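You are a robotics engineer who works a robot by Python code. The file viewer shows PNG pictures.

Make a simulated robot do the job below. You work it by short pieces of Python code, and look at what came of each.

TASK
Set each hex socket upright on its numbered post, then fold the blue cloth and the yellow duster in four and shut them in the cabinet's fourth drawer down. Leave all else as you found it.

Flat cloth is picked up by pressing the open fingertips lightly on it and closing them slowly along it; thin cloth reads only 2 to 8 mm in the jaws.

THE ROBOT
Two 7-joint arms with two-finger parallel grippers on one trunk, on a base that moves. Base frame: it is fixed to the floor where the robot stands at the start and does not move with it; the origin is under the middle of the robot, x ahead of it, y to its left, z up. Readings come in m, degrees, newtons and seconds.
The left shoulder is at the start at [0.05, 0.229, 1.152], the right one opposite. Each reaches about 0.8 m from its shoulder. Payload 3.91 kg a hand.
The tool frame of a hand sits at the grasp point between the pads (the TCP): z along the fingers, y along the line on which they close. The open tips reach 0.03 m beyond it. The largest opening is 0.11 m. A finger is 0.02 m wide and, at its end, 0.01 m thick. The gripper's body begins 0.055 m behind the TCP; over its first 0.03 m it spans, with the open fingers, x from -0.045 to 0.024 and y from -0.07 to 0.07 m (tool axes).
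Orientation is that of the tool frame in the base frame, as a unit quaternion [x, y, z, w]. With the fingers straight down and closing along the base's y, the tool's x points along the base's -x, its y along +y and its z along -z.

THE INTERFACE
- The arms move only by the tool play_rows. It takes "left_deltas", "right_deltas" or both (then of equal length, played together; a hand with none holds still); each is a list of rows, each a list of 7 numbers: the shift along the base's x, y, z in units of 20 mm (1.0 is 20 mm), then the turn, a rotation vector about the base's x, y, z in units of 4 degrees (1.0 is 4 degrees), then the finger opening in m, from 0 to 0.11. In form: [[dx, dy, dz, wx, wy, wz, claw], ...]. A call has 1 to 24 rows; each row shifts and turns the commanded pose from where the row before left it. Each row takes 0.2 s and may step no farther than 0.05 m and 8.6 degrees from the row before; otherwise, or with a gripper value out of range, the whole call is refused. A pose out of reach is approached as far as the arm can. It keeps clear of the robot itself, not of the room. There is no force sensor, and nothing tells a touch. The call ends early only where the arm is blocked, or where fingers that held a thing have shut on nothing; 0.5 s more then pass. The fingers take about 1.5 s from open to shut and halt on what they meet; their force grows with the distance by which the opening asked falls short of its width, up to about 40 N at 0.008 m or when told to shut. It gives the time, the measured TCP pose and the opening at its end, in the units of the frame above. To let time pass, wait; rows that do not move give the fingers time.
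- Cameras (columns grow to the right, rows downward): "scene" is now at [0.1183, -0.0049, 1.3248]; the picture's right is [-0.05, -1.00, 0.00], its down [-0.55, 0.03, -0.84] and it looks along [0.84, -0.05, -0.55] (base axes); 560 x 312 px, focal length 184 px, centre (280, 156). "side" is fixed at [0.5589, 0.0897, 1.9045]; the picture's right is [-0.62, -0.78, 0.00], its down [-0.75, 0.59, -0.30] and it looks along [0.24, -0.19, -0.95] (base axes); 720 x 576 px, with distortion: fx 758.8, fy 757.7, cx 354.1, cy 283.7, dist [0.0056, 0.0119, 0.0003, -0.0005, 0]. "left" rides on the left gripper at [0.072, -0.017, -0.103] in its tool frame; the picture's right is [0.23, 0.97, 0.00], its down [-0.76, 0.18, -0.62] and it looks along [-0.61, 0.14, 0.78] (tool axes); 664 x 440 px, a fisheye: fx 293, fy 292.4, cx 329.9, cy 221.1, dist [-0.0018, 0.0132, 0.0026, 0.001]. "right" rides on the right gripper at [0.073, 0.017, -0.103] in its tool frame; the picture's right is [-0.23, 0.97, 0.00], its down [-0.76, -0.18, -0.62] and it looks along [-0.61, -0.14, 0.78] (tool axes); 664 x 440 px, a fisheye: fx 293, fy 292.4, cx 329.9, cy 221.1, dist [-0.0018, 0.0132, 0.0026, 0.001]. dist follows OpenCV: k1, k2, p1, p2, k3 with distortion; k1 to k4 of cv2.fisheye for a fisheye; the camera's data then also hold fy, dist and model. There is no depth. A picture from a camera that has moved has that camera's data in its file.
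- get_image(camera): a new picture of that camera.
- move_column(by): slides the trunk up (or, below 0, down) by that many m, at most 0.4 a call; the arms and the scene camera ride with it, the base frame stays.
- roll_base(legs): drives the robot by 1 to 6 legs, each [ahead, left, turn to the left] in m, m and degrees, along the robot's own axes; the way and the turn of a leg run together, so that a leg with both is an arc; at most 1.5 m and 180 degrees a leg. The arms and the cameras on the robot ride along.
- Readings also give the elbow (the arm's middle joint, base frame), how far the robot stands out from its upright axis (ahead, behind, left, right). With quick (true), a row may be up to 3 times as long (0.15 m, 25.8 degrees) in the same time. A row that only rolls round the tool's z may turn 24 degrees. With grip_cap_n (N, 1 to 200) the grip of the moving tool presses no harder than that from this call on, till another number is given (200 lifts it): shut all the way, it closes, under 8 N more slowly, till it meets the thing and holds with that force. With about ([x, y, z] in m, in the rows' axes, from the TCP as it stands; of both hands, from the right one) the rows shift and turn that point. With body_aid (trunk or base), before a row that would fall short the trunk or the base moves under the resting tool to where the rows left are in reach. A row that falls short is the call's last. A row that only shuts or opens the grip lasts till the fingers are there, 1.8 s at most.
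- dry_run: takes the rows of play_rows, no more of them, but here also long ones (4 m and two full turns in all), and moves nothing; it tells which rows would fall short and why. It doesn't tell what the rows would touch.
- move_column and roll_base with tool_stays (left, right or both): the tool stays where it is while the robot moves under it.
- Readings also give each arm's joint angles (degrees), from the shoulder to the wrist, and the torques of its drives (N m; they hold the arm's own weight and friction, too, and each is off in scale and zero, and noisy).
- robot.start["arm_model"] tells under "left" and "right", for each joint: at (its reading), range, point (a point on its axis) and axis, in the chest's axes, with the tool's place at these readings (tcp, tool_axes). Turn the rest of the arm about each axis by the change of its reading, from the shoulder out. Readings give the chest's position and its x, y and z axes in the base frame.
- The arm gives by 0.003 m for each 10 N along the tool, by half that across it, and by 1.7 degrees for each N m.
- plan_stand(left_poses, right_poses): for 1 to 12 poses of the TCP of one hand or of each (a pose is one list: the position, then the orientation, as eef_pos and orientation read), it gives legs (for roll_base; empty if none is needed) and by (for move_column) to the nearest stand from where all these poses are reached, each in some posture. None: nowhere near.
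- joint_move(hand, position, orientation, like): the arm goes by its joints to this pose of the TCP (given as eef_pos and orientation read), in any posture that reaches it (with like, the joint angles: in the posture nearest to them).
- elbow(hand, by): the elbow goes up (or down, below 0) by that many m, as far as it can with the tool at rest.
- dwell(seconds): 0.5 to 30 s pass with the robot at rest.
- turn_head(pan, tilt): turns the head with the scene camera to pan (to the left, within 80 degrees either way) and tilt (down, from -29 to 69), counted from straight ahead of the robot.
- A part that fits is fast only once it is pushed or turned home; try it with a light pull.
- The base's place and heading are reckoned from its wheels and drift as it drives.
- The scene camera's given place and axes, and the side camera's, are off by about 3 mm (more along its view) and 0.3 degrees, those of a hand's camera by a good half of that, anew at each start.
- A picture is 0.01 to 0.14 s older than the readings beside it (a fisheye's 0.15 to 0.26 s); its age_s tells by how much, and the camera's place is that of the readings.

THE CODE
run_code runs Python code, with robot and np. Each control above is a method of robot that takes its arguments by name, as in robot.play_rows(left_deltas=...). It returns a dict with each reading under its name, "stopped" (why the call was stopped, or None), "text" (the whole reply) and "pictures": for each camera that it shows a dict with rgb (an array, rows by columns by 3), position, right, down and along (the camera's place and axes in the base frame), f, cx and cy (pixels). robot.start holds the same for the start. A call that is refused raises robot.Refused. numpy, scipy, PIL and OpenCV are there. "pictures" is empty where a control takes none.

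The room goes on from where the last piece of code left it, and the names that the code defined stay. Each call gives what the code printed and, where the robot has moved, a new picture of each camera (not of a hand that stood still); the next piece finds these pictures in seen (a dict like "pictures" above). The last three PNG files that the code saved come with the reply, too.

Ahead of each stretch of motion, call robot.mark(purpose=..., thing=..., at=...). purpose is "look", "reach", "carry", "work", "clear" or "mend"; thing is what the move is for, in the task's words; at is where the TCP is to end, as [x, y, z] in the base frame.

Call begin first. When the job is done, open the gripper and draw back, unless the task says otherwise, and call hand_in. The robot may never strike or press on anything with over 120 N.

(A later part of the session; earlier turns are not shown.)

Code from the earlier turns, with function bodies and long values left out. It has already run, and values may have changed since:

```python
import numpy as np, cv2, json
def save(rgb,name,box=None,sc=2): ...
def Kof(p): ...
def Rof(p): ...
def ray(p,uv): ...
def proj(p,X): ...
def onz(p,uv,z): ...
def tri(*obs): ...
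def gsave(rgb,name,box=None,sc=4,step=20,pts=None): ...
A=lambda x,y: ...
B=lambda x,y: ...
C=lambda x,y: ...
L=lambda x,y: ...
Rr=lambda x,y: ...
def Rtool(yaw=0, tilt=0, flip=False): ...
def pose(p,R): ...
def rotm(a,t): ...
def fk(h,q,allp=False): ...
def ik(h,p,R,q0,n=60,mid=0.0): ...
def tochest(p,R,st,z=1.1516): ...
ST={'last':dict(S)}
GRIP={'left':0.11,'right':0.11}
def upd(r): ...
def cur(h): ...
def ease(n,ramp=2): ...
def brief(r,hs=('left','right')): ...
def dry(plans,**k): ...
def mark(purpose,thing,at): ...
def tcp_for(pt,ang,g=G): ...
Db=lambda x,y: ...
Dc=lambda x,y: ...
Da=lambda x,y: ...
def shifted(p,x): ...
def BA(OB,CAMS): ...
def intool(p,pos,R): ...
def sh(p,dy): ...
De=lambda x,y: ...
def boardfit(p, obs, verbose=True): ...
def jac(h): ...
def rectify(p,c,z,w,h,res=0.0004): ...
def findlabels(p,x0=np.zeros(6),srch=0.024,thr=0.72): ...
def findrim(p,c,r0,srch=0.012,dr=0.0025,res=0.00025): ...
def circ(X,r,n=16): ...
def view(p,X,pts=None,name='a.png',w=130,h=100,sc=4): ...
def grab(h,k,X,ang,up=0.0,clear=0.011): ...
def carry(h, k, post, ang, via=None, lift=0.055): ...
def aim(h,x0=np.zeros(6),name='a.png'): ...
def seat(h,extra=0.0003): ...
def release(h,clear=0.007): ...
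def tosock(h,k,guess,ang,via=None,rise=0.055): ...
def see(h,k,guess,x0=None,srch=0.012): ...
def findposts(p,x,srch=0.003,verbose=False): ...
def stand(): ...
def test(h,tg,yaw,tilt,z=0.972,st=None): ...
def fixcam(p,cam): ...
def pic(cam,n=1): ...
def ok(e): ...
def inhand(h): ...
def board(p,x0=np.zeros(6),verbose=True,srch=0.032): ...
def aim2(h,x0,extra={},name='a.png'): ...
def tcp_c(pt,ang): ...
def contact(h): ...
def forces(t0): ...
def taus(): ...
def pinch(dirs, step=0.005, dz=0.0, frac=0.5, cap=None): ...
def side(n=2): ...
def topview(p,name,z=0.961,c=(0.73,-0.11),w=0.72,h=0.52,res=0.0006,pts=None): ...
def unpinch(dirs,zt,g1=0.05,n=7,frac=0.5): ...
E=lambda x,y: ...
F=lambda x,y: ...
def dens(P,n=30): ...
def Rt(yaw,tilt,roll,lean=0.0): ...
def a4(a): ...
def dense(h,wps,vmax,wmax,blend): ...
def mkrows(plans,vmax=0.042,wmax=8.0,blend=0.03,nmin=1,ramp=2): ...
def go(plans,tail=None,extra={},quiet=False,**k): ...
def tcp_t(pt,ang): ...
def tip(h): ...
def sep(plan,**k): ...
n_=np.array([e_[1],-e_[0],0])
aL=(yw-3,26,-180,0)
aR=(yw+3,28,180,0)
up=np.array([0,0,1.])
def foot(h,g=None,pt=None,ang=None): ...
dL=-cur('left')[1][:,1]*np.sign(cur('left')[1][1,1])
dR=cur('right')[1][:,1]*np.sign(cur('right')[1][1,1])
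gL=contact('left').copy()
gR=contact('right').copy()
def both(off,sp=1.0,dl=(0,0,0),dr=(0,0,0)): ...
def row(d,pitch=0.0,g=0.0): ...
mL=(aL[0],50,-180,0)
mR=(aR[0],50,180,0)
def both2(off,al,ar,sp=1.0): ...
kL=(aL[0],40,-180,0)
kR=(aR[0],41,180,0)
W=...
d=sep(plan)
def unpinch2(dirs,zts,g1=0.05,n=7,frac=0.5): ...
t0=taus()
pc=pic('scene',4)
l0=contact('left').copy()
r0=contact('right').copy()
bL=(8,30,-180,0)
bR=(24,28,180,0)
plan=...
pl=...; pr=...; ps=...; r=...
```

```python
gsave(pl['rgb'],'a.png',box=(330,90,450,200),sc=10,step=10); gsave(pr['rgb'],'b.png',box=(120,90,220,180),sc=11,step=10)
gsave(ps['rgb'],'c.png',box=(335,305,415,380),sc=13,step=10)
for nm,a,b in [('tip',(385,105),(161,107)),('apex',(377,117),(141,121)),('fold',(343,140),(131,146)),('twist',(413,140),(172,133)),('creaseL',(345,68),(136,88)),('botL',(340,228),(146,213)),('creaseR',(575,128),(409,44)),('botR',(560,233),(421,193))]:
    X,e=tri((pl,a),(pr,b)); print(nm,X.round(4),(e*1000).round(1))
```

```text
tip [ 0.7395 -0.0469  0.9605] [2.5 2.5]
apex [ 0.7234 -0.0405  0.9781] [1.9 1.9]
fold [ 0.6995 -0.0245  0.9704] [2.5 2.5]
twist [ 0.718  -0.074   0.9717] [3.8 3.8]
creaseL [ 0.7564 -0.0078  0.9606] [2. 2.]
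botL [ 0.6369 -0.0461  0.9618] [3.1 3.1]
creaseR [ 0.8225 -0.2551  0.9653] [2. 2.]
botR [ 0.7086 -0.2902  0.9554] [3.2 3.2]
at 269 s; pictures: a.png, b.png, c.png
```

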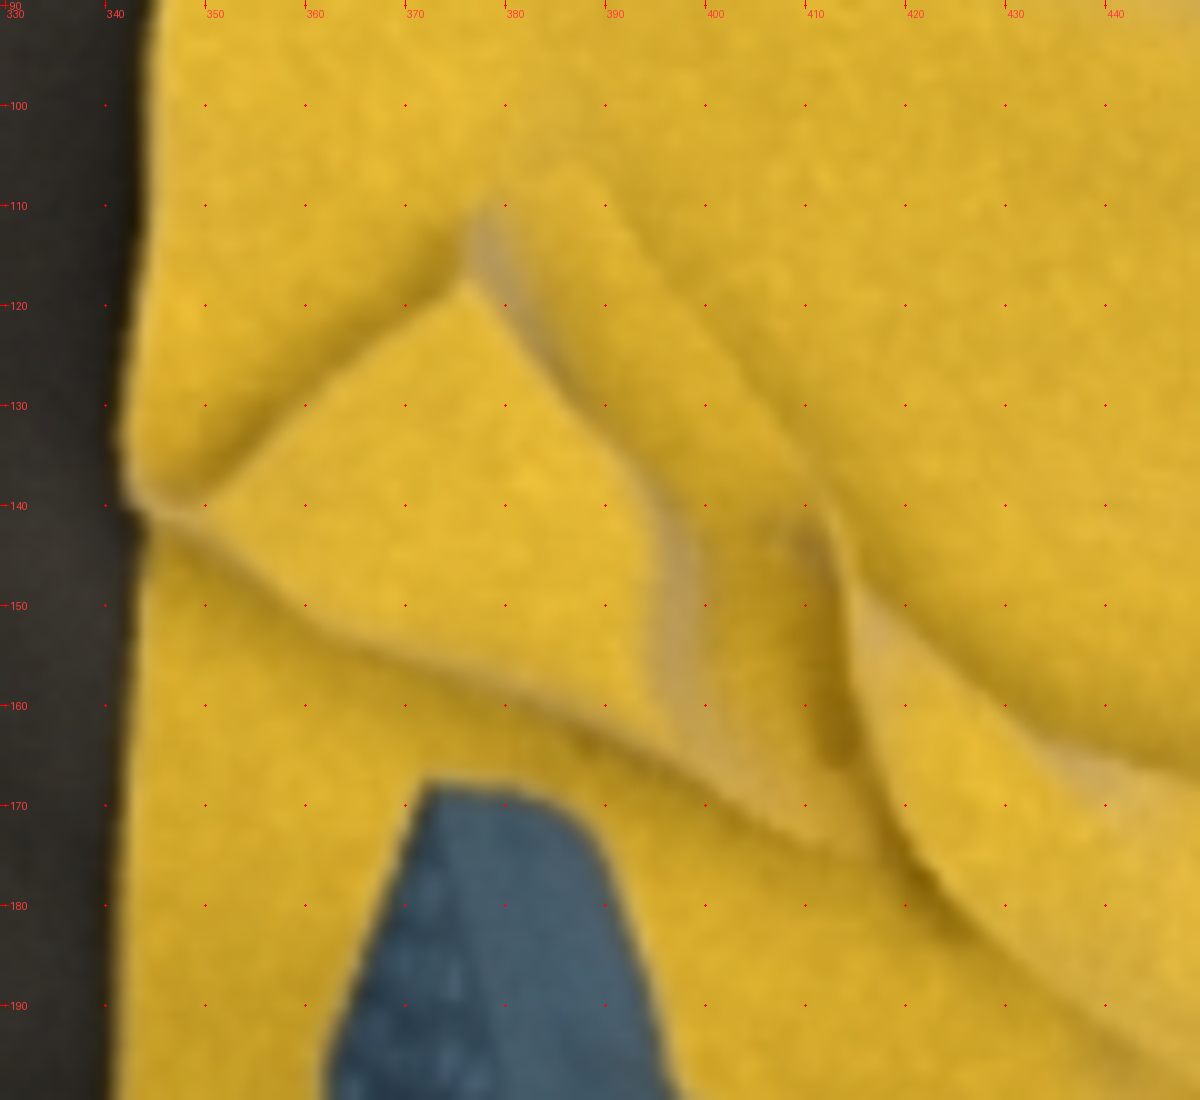

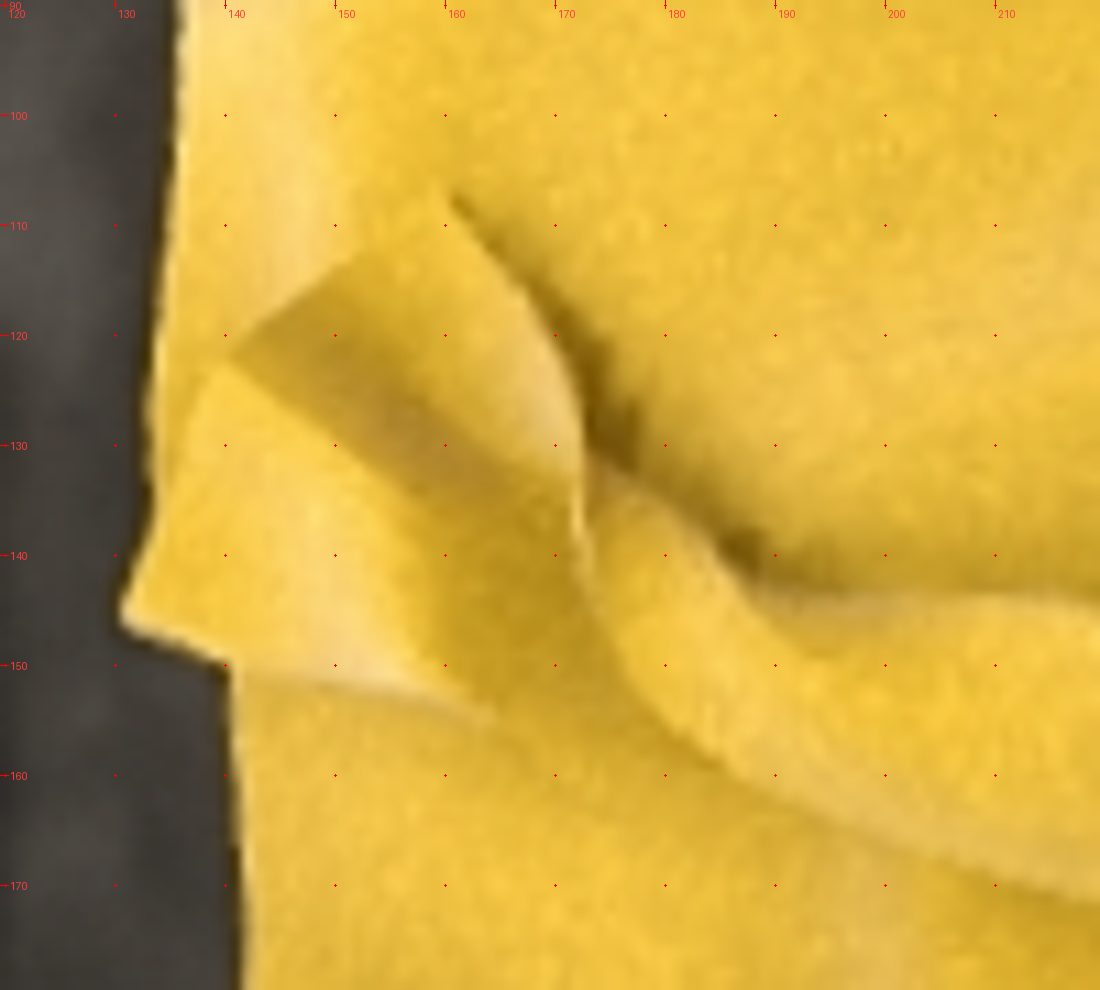

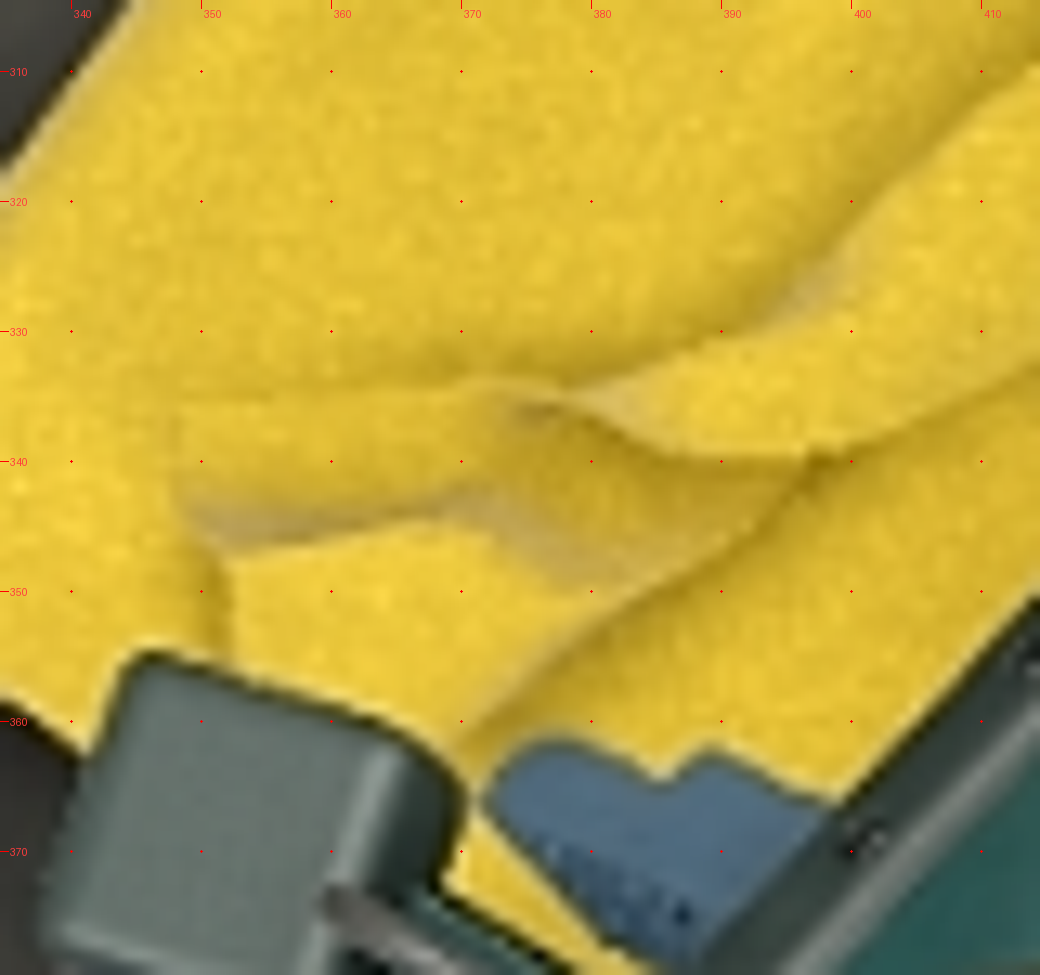

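```python
aL=(13,10,-180,0); aR=(62,33,180,0)
gc=np.array([0.7245,-0.0545,0.9605]); pin=np.array([0.772,-0.165,0.9565])
planA={'left':[(tcp_c([0.715,-0.05,1.005],aL),aL,0.044),(tcp_c(gc+up*0.022,aL),aL,0.044,0.6)],
      'right':[(tcp_c(pin+up*0.03+[-0.005,-0.01,0],aR),aR,0.03),(tcp_c(pin+up*0.010,aR),aR,0.03,0.6)]}
r=dry(planA)
eL=(13,58,-180,0); m1=(13,25,-180,0)
planB={'left':planA['left']+[(tcp_c(gc,aL),aL,0.0),(tcp_c([0.705,-0.05,1.0],m1),m1,0.0),(tcp_c([0.668,-0.043,0.975],eL),eL,0.0)],'right':planA['right']}
r=dry(planB)
topview(pl,'a.png',0.961,(0.72,-0.06),0.2,0.14,0.0002,foot('left',0.044,gc,aL)+foot('left',0.044,gc-n_*0.02,aL))
topview(pr,'b.png',0.961,(0.75,-0.15),0.3,0.2,0.0003,foot('right',0.03,pin,aR))
```

```text
8 rows; every row is in reach
13 rows; every row is in reach
at 269 s; pictures: scene, side, a.png, b.png
```

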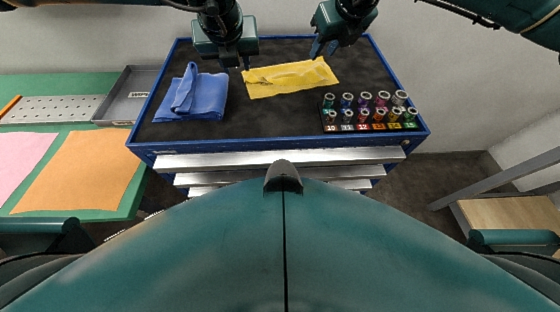

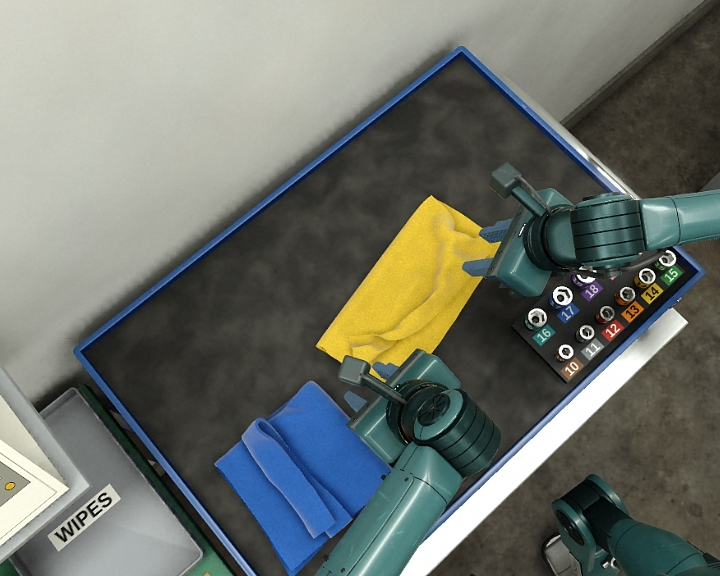

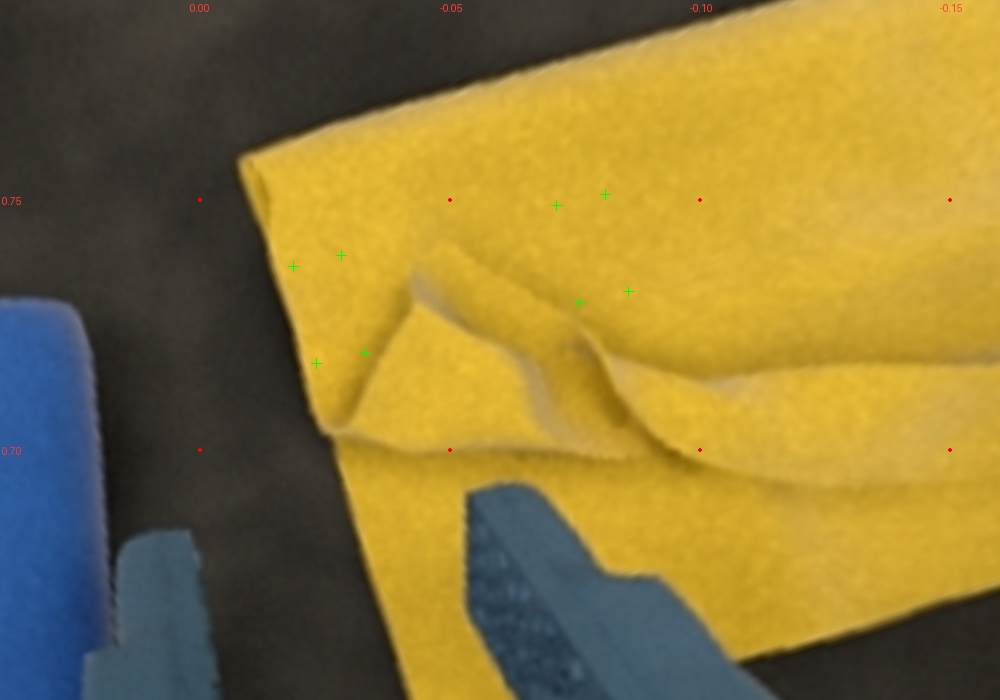

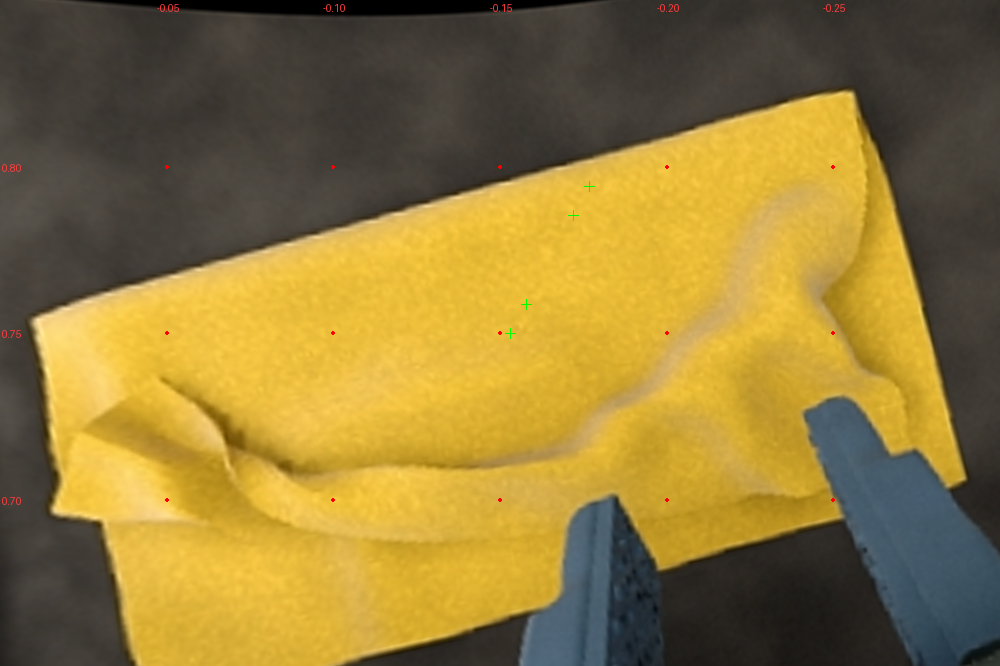

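```python
gc=np.array([0.7225,-0.0535,0.9612])
planA={'left':[(tcp_c([0.715,-0.05,1.005],aL),aL,0.044),(tcp_c(gc+up*0.022,aL),aL,0.044,0.6),(tcp_c(gc,aL),aL,0.044,0.3)],
      'right':[(tcp_c(pin+up*0.03+[-0.005,-0.01,0],aR),aR,0.03),(tcp_c(pin+up*0.010,aR),aR,0.03,0.6),(tcp_c(pin,aR),aR,0.03,0.2)]}
mark('mend','yellow duster',planA['left'][-1][0])
r=go(planA)
print(contact('left'),contact('right'))
pl=pic('left',3); pr=pic('right',3)
gsave(pl['rgb'],'a.png',box=(220,80,460,280),sc=4.5,step=0); gsave(pr['rgb'],'b.png',box=(100,40,460,280),sc=3.5,step=0)
```

```text
left 9 rows; off mm [-1.1  0.1  0.4] deg [ 0.35  0.23 -0.17]
right 9 rows; off mm [-0.1  0.   4. ] deg [ 0.35 -0.02  0.12]
t 270.8 stopped: None
  left [ 0.7258 -0.0524  0.9924] gap 0.0451 q [ 100.   16. -100.   73.  -88.   82.   70.] tau [16.43  0.73  5.82 -1.42 -0.1  -0.03  0.03]
  right [ 0.7682 -0.1719  0.9906] gap 0.0287 q [ 84.  25. -81.  72. -87.  63. -18.] tau [12.86  0.27  4.17  0.09 -0.07 -0.11 -0.13]
[ 0.7213 -0.0532  0.9617] [ 0.7719 -0.1648  0.9606]
at 271 s; pictures: scene, right, left, side, a.png, b.png
```

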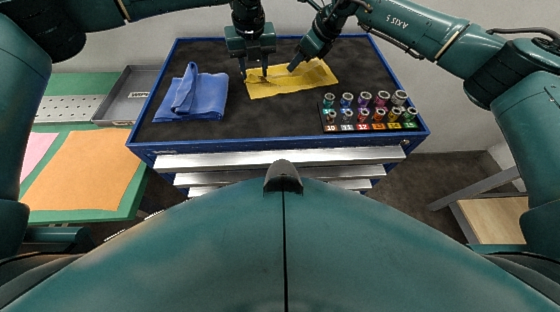

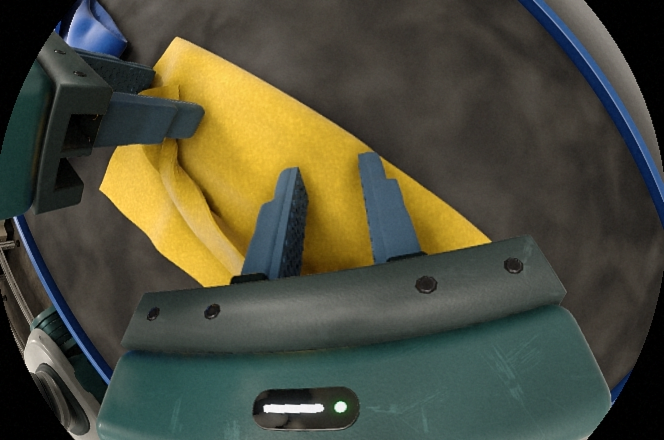

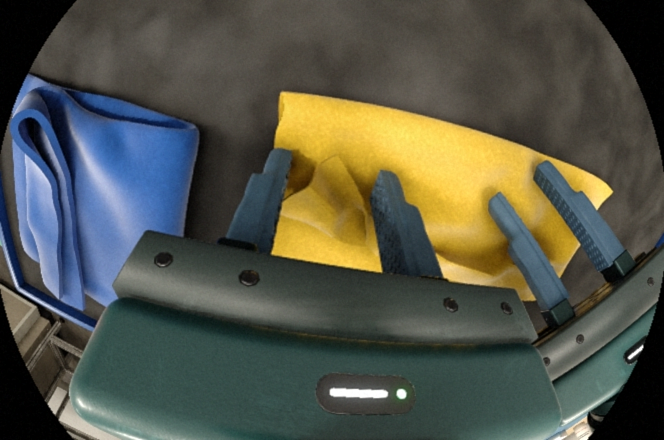

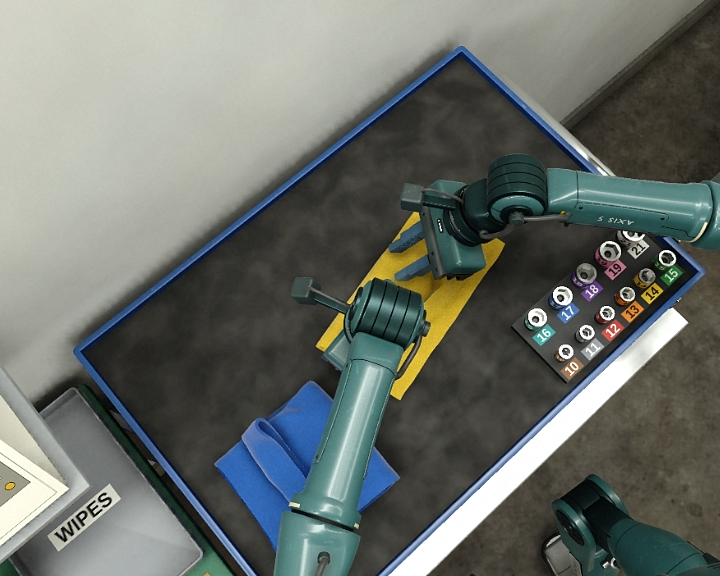

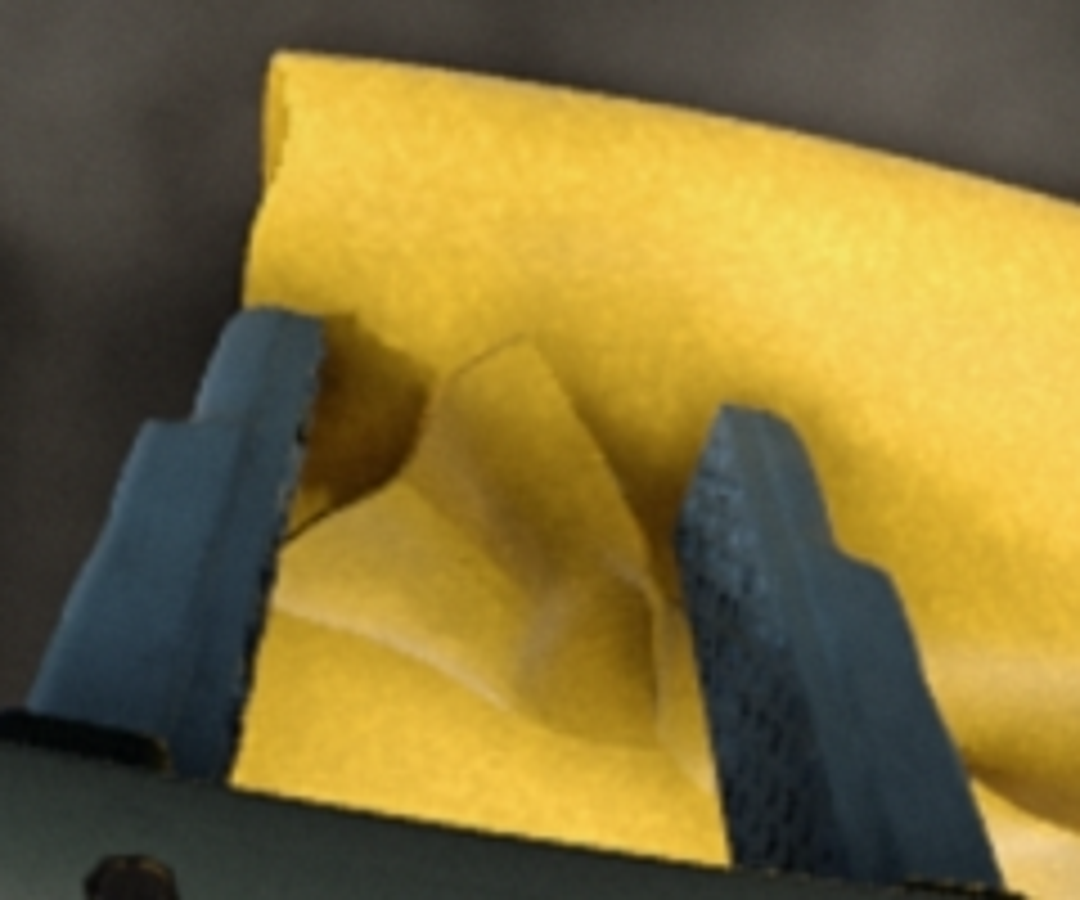

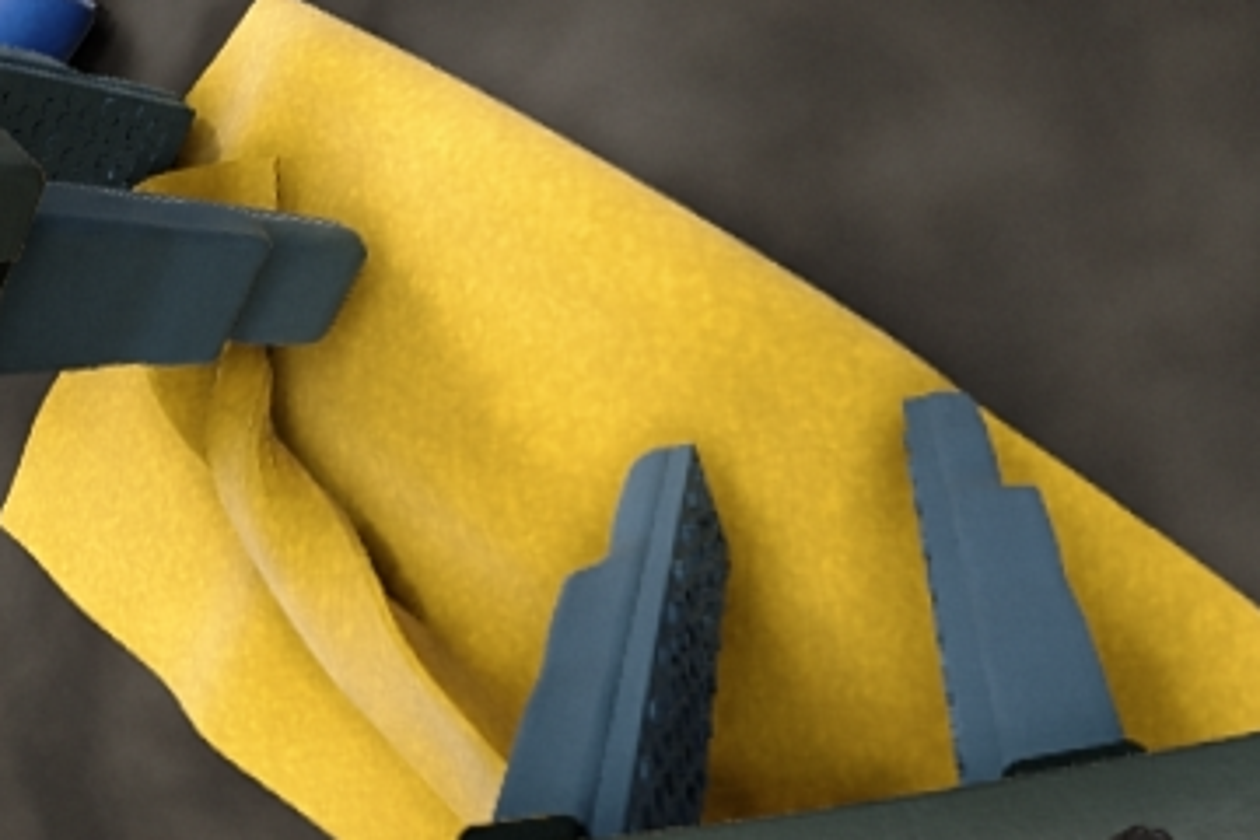

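```python
mark('mend','yellow duster',cur('left')[0])
r=pinch({'left':[0,0,0]},step=0.008,cap=12)
pl=pic('left',2); pr=pic('right',2)
gsave(pl['rgb'],'a.png',box=(220,80,460,280),sc=4.5,step=0); gsave(pr['rgb'],'b.png',box=(80,20,320,240),sc=4.5,step=0)
```

```text
t 276.0 stopped: None
  left [ 0.7268 -0.0516  0.9926] gap 0.0018 q [ 100.   16. -100.   73.  -88.   82.   70.] tau [15.57  1.56  5.65 -1.81 -0.1  -0.15 -0.03]
at 276 s; pictures: scene, left, side, a.png, b.png
```

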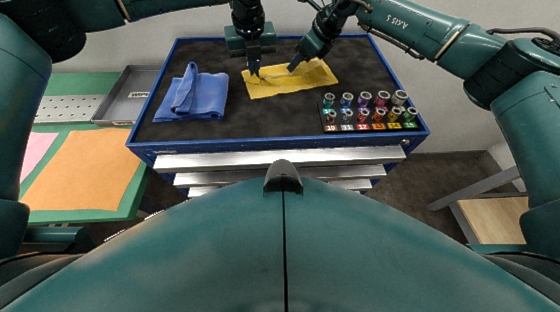

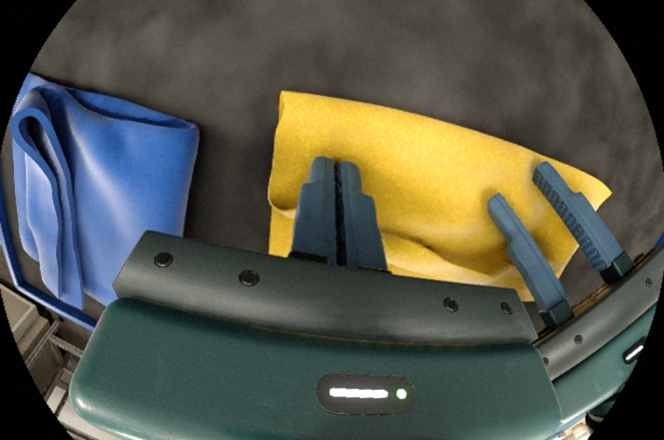

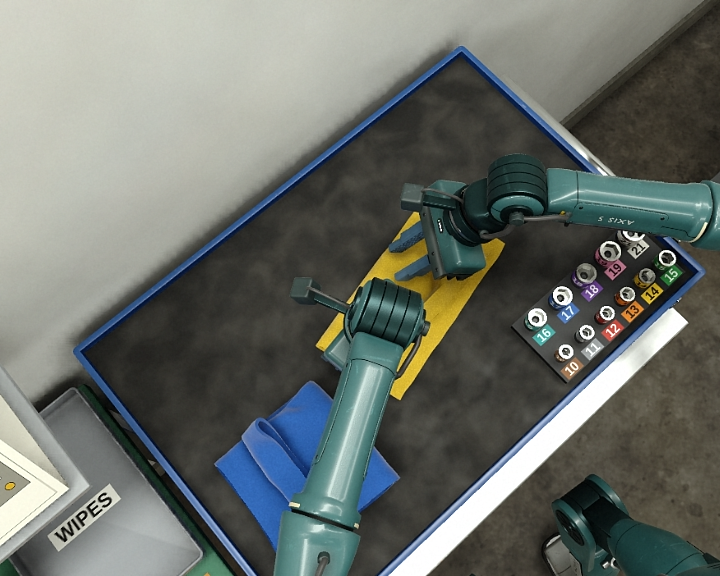

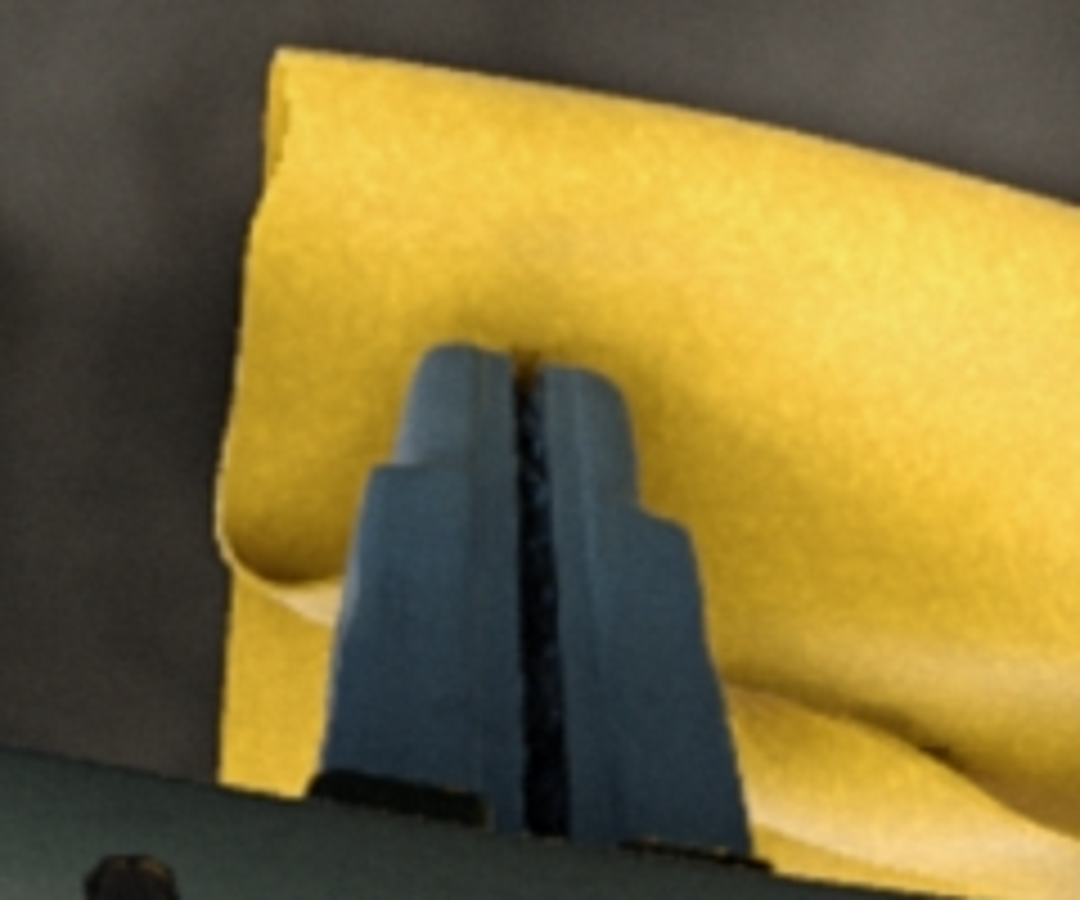

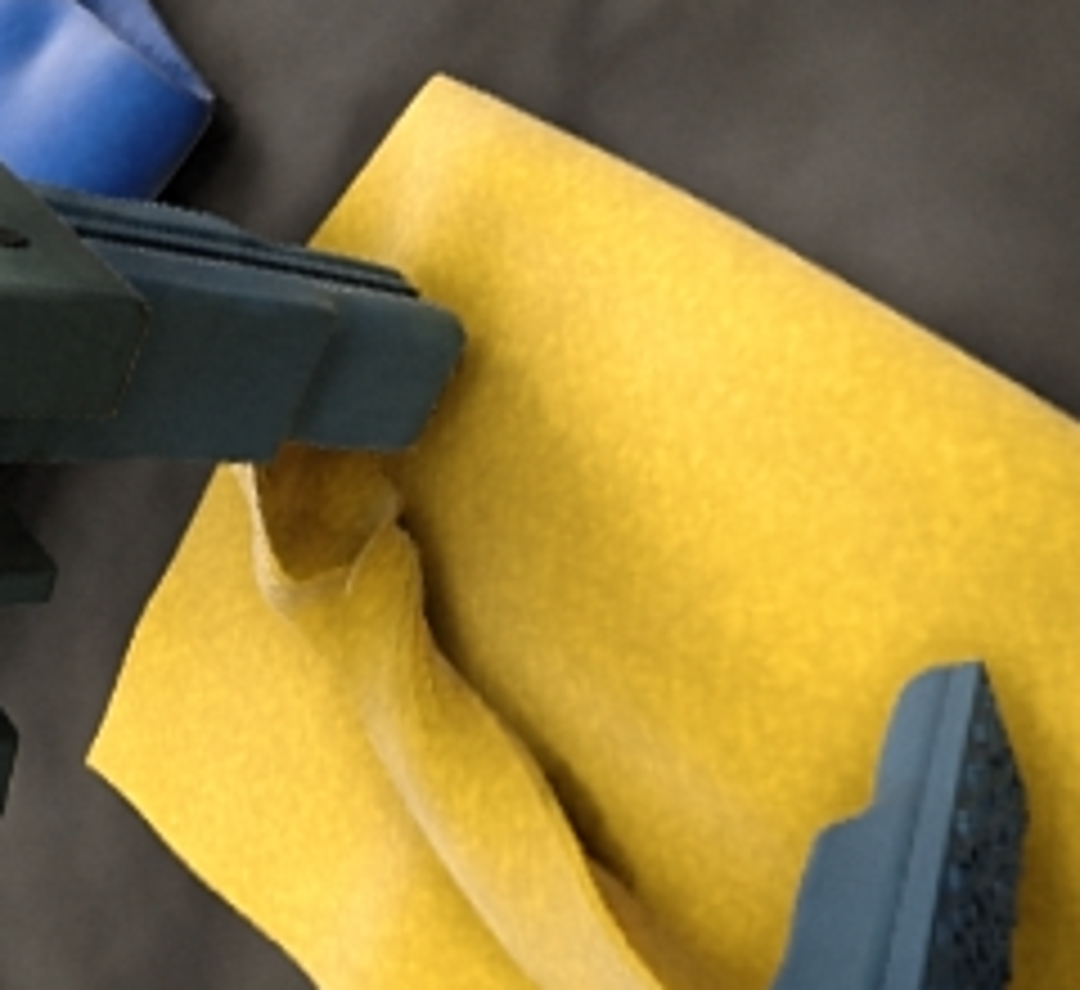

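```python
m1=(13,24,-180,0); m2=(13,45,-180,0); eL=(13,56,-180,0)
plan={'left':[(tcp_c([0.714,-0.052,0.995],m1),m1,0.0,0.5),(tcp_c([0.688,-0.046,1.0],m2),m2,0.0,0.5),(tcp_c([0.670,-0.042,0.984],eL),eL,0.0,0.3)]}
r=dry(plan)
if 'every row' in r['text']:
    mark('mend','yellow duster',plan['left'][-1][0])
    r=go(plan)
    pl=pic('left',2); pr=pic('right',2); print(contact('left'))
    gsave(pl['rgb'],'a.png',box=(220,40,620,280),sc=3.2,step=0); gsave(pr['rgb'],'b.png',box=(40,20,340,300),sc=3.8,step=0)
```

```text
9 rows; every row is in reach
left 9 rows; off mm [-0.7  0.3 -0.6] deg [-0.23 -0.35 -0.01]
t 278.2 stopped: None
  left [ 0.6508 -0.046   1.008 ] gap 0.0018 q [ 109.   19. -116.  119. -136.   89.  120.] tau [12.1   0.87  4.91 -1.61 -0.52  0.61  0.02]
[ 0.6694 -0.0418  0.9835]
at 278 s; pictures: scene, left, side, a.png, b.png
```

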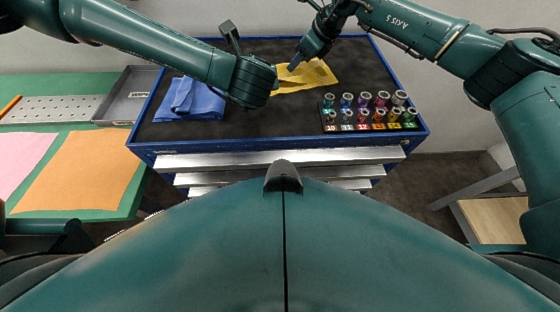

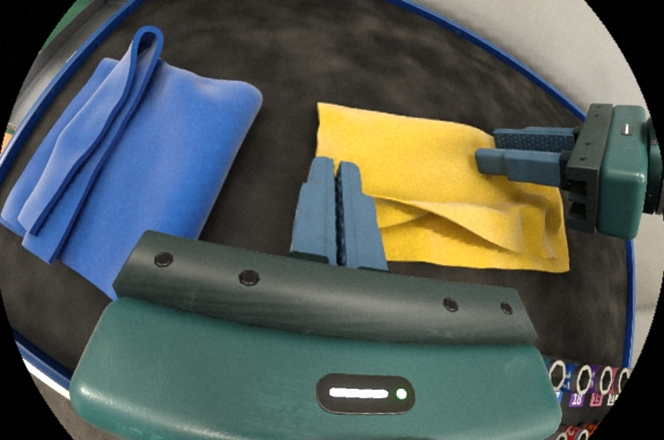

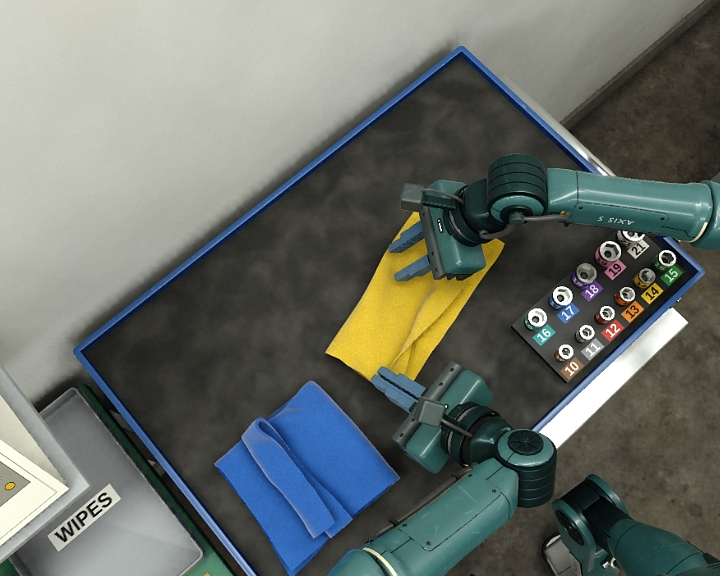

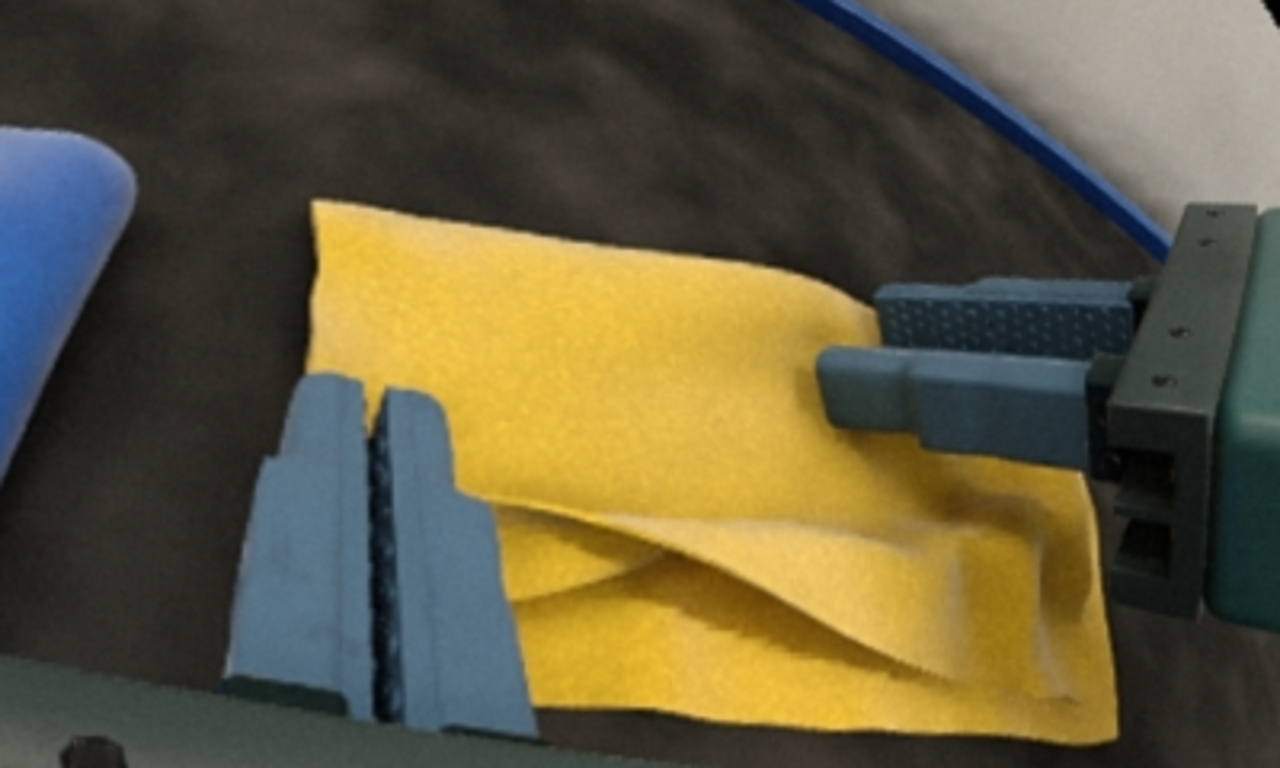

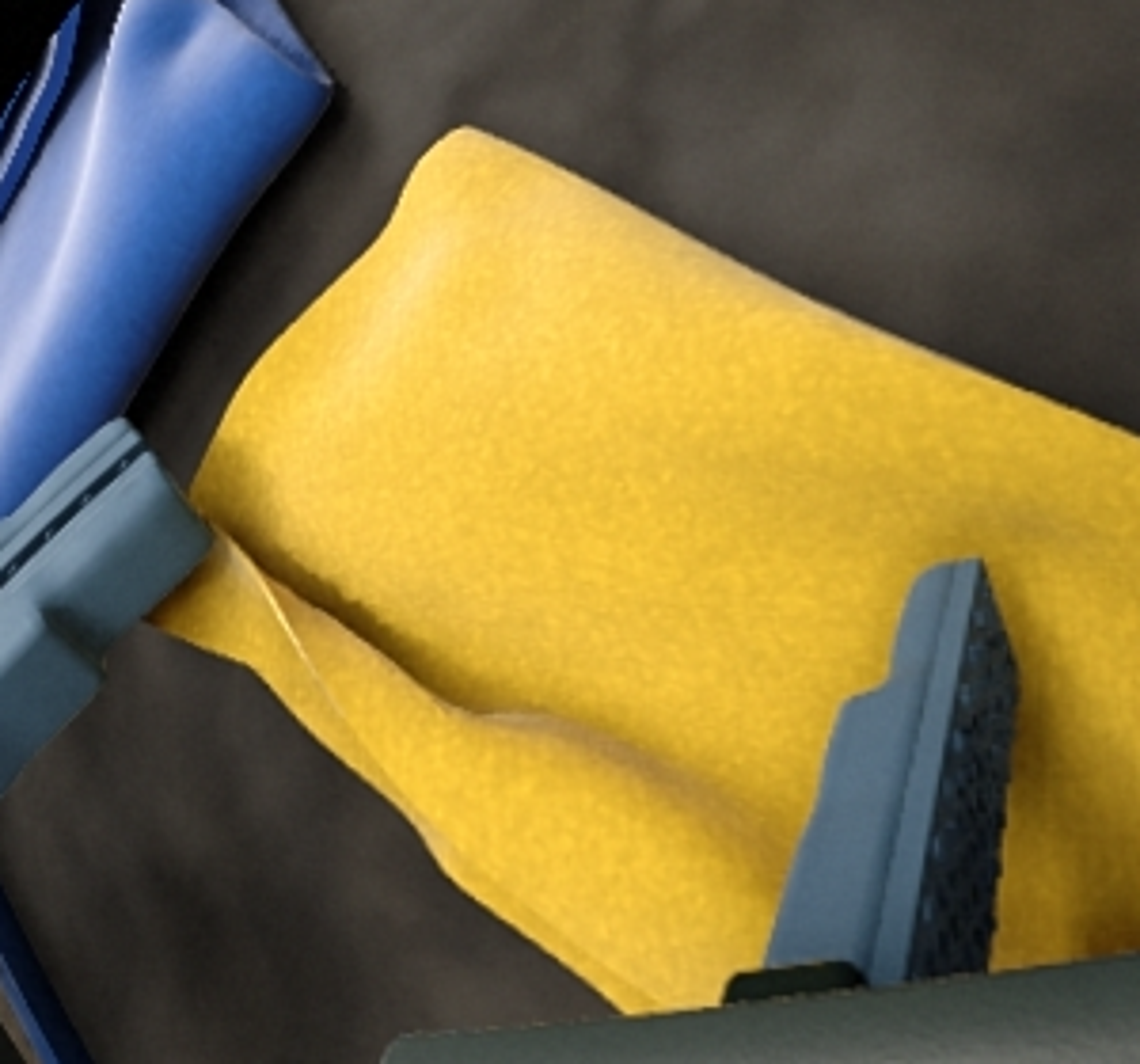

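```python
ps=side(4)
topview(ps,'t1.png',0.96,(0.72,-0.11),0.32,0.24,0.00025)
for nm,a,b in [('creaseL',(220+313/3.2,40+201/3.2),(40+465/3.8,20+127/3.8))]:
    X,e=tri((pl,a),(pr,b)); print(nm,X.round(4),(e*1000).round(1))
```

```text
creaseL [ 0.7407 -0.0107  0.962 ] [0. 0.]
at 278 s; pictures: t1.png
```

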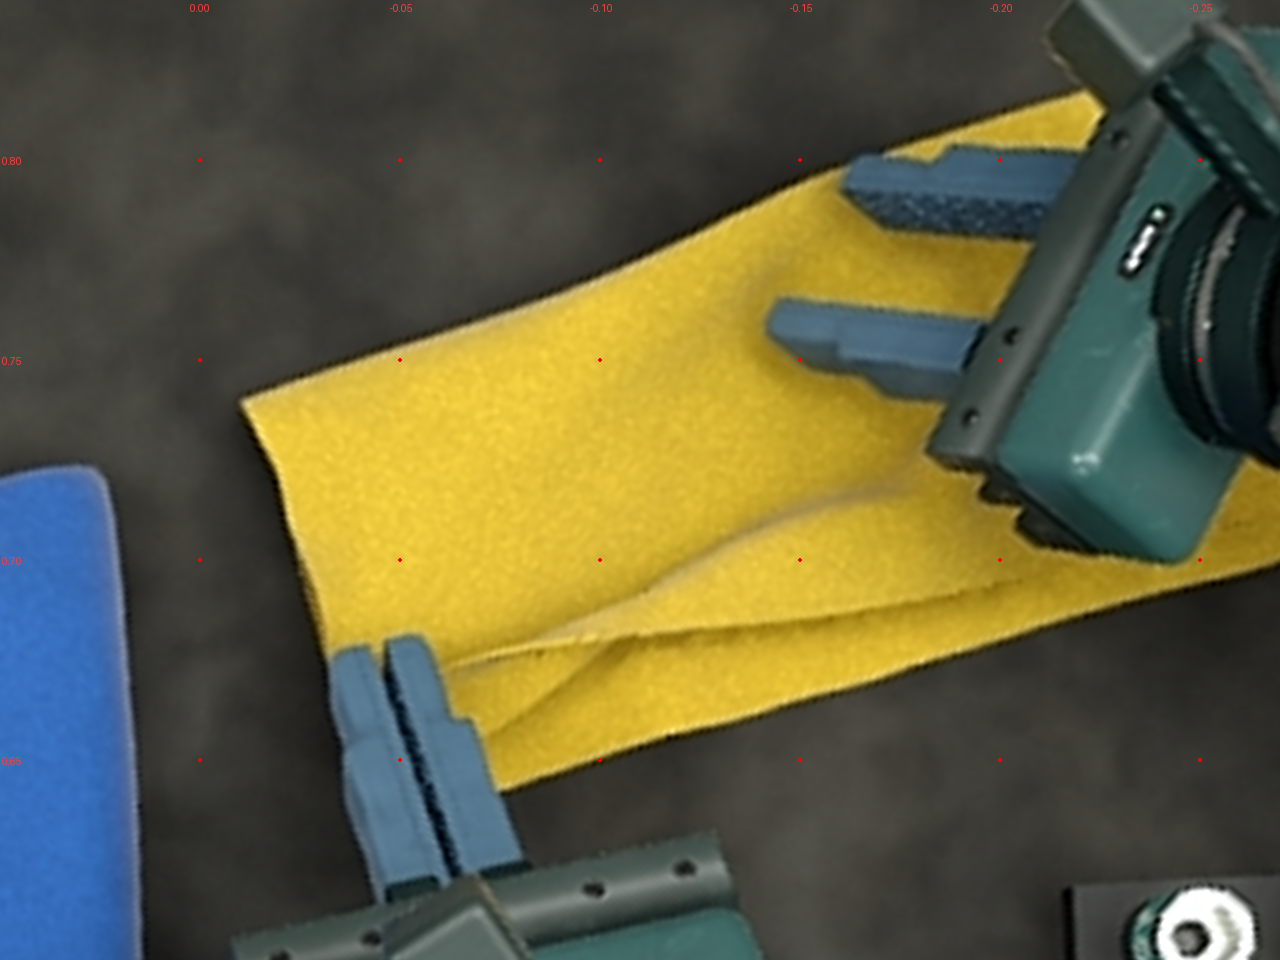

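```python
for tl in (85,80,75,70):
    fL=(8,tl,-180,0)
    plan={'left':[(tcp_c([0.672,-0.038,1.028],fL),fL,0.0,0.3)]}
    r=dry(plan)
    if 'every row' in r['text']: break
if 'every row' in r['text']:
    mark('mend','yellow duster',plan['left'][-1][0])
    r=go(plan)
    pl=pic('left',2); pr=pic('right',2); ps=side(3); print(contact('left'))
    gsave(pl['rgb'],'a.png',box=(220,80,620,320),sc=3.2,step=0); gsave(pr['rgb'],'b.png',box=(20,20,340,300),sc=3.6,step=0)
    topview(ps,'t1.png',0.96,(0.72,-0.11),0.32,0.24,0.00025)
```

```text
6 rows; every row is in reach
left 6 rows; off mm [ 0.4 -0.5 -0.2] deg [0.34 0.14 0.1 ]
t 279.8 stopped: None
  left [ 0.6441 -0.0425  1.0401] gap 0.0018 q [ 113.   10. -131.  125. -160.  104.  136.] tau [12.53  1.7   4.13 -1.55 -0.4   1.   -0.07]
[ 0.6723 -0.0384  1.0277]
at 280 s; pictures: scene, left, side, a.png, b.png, t1.png
```

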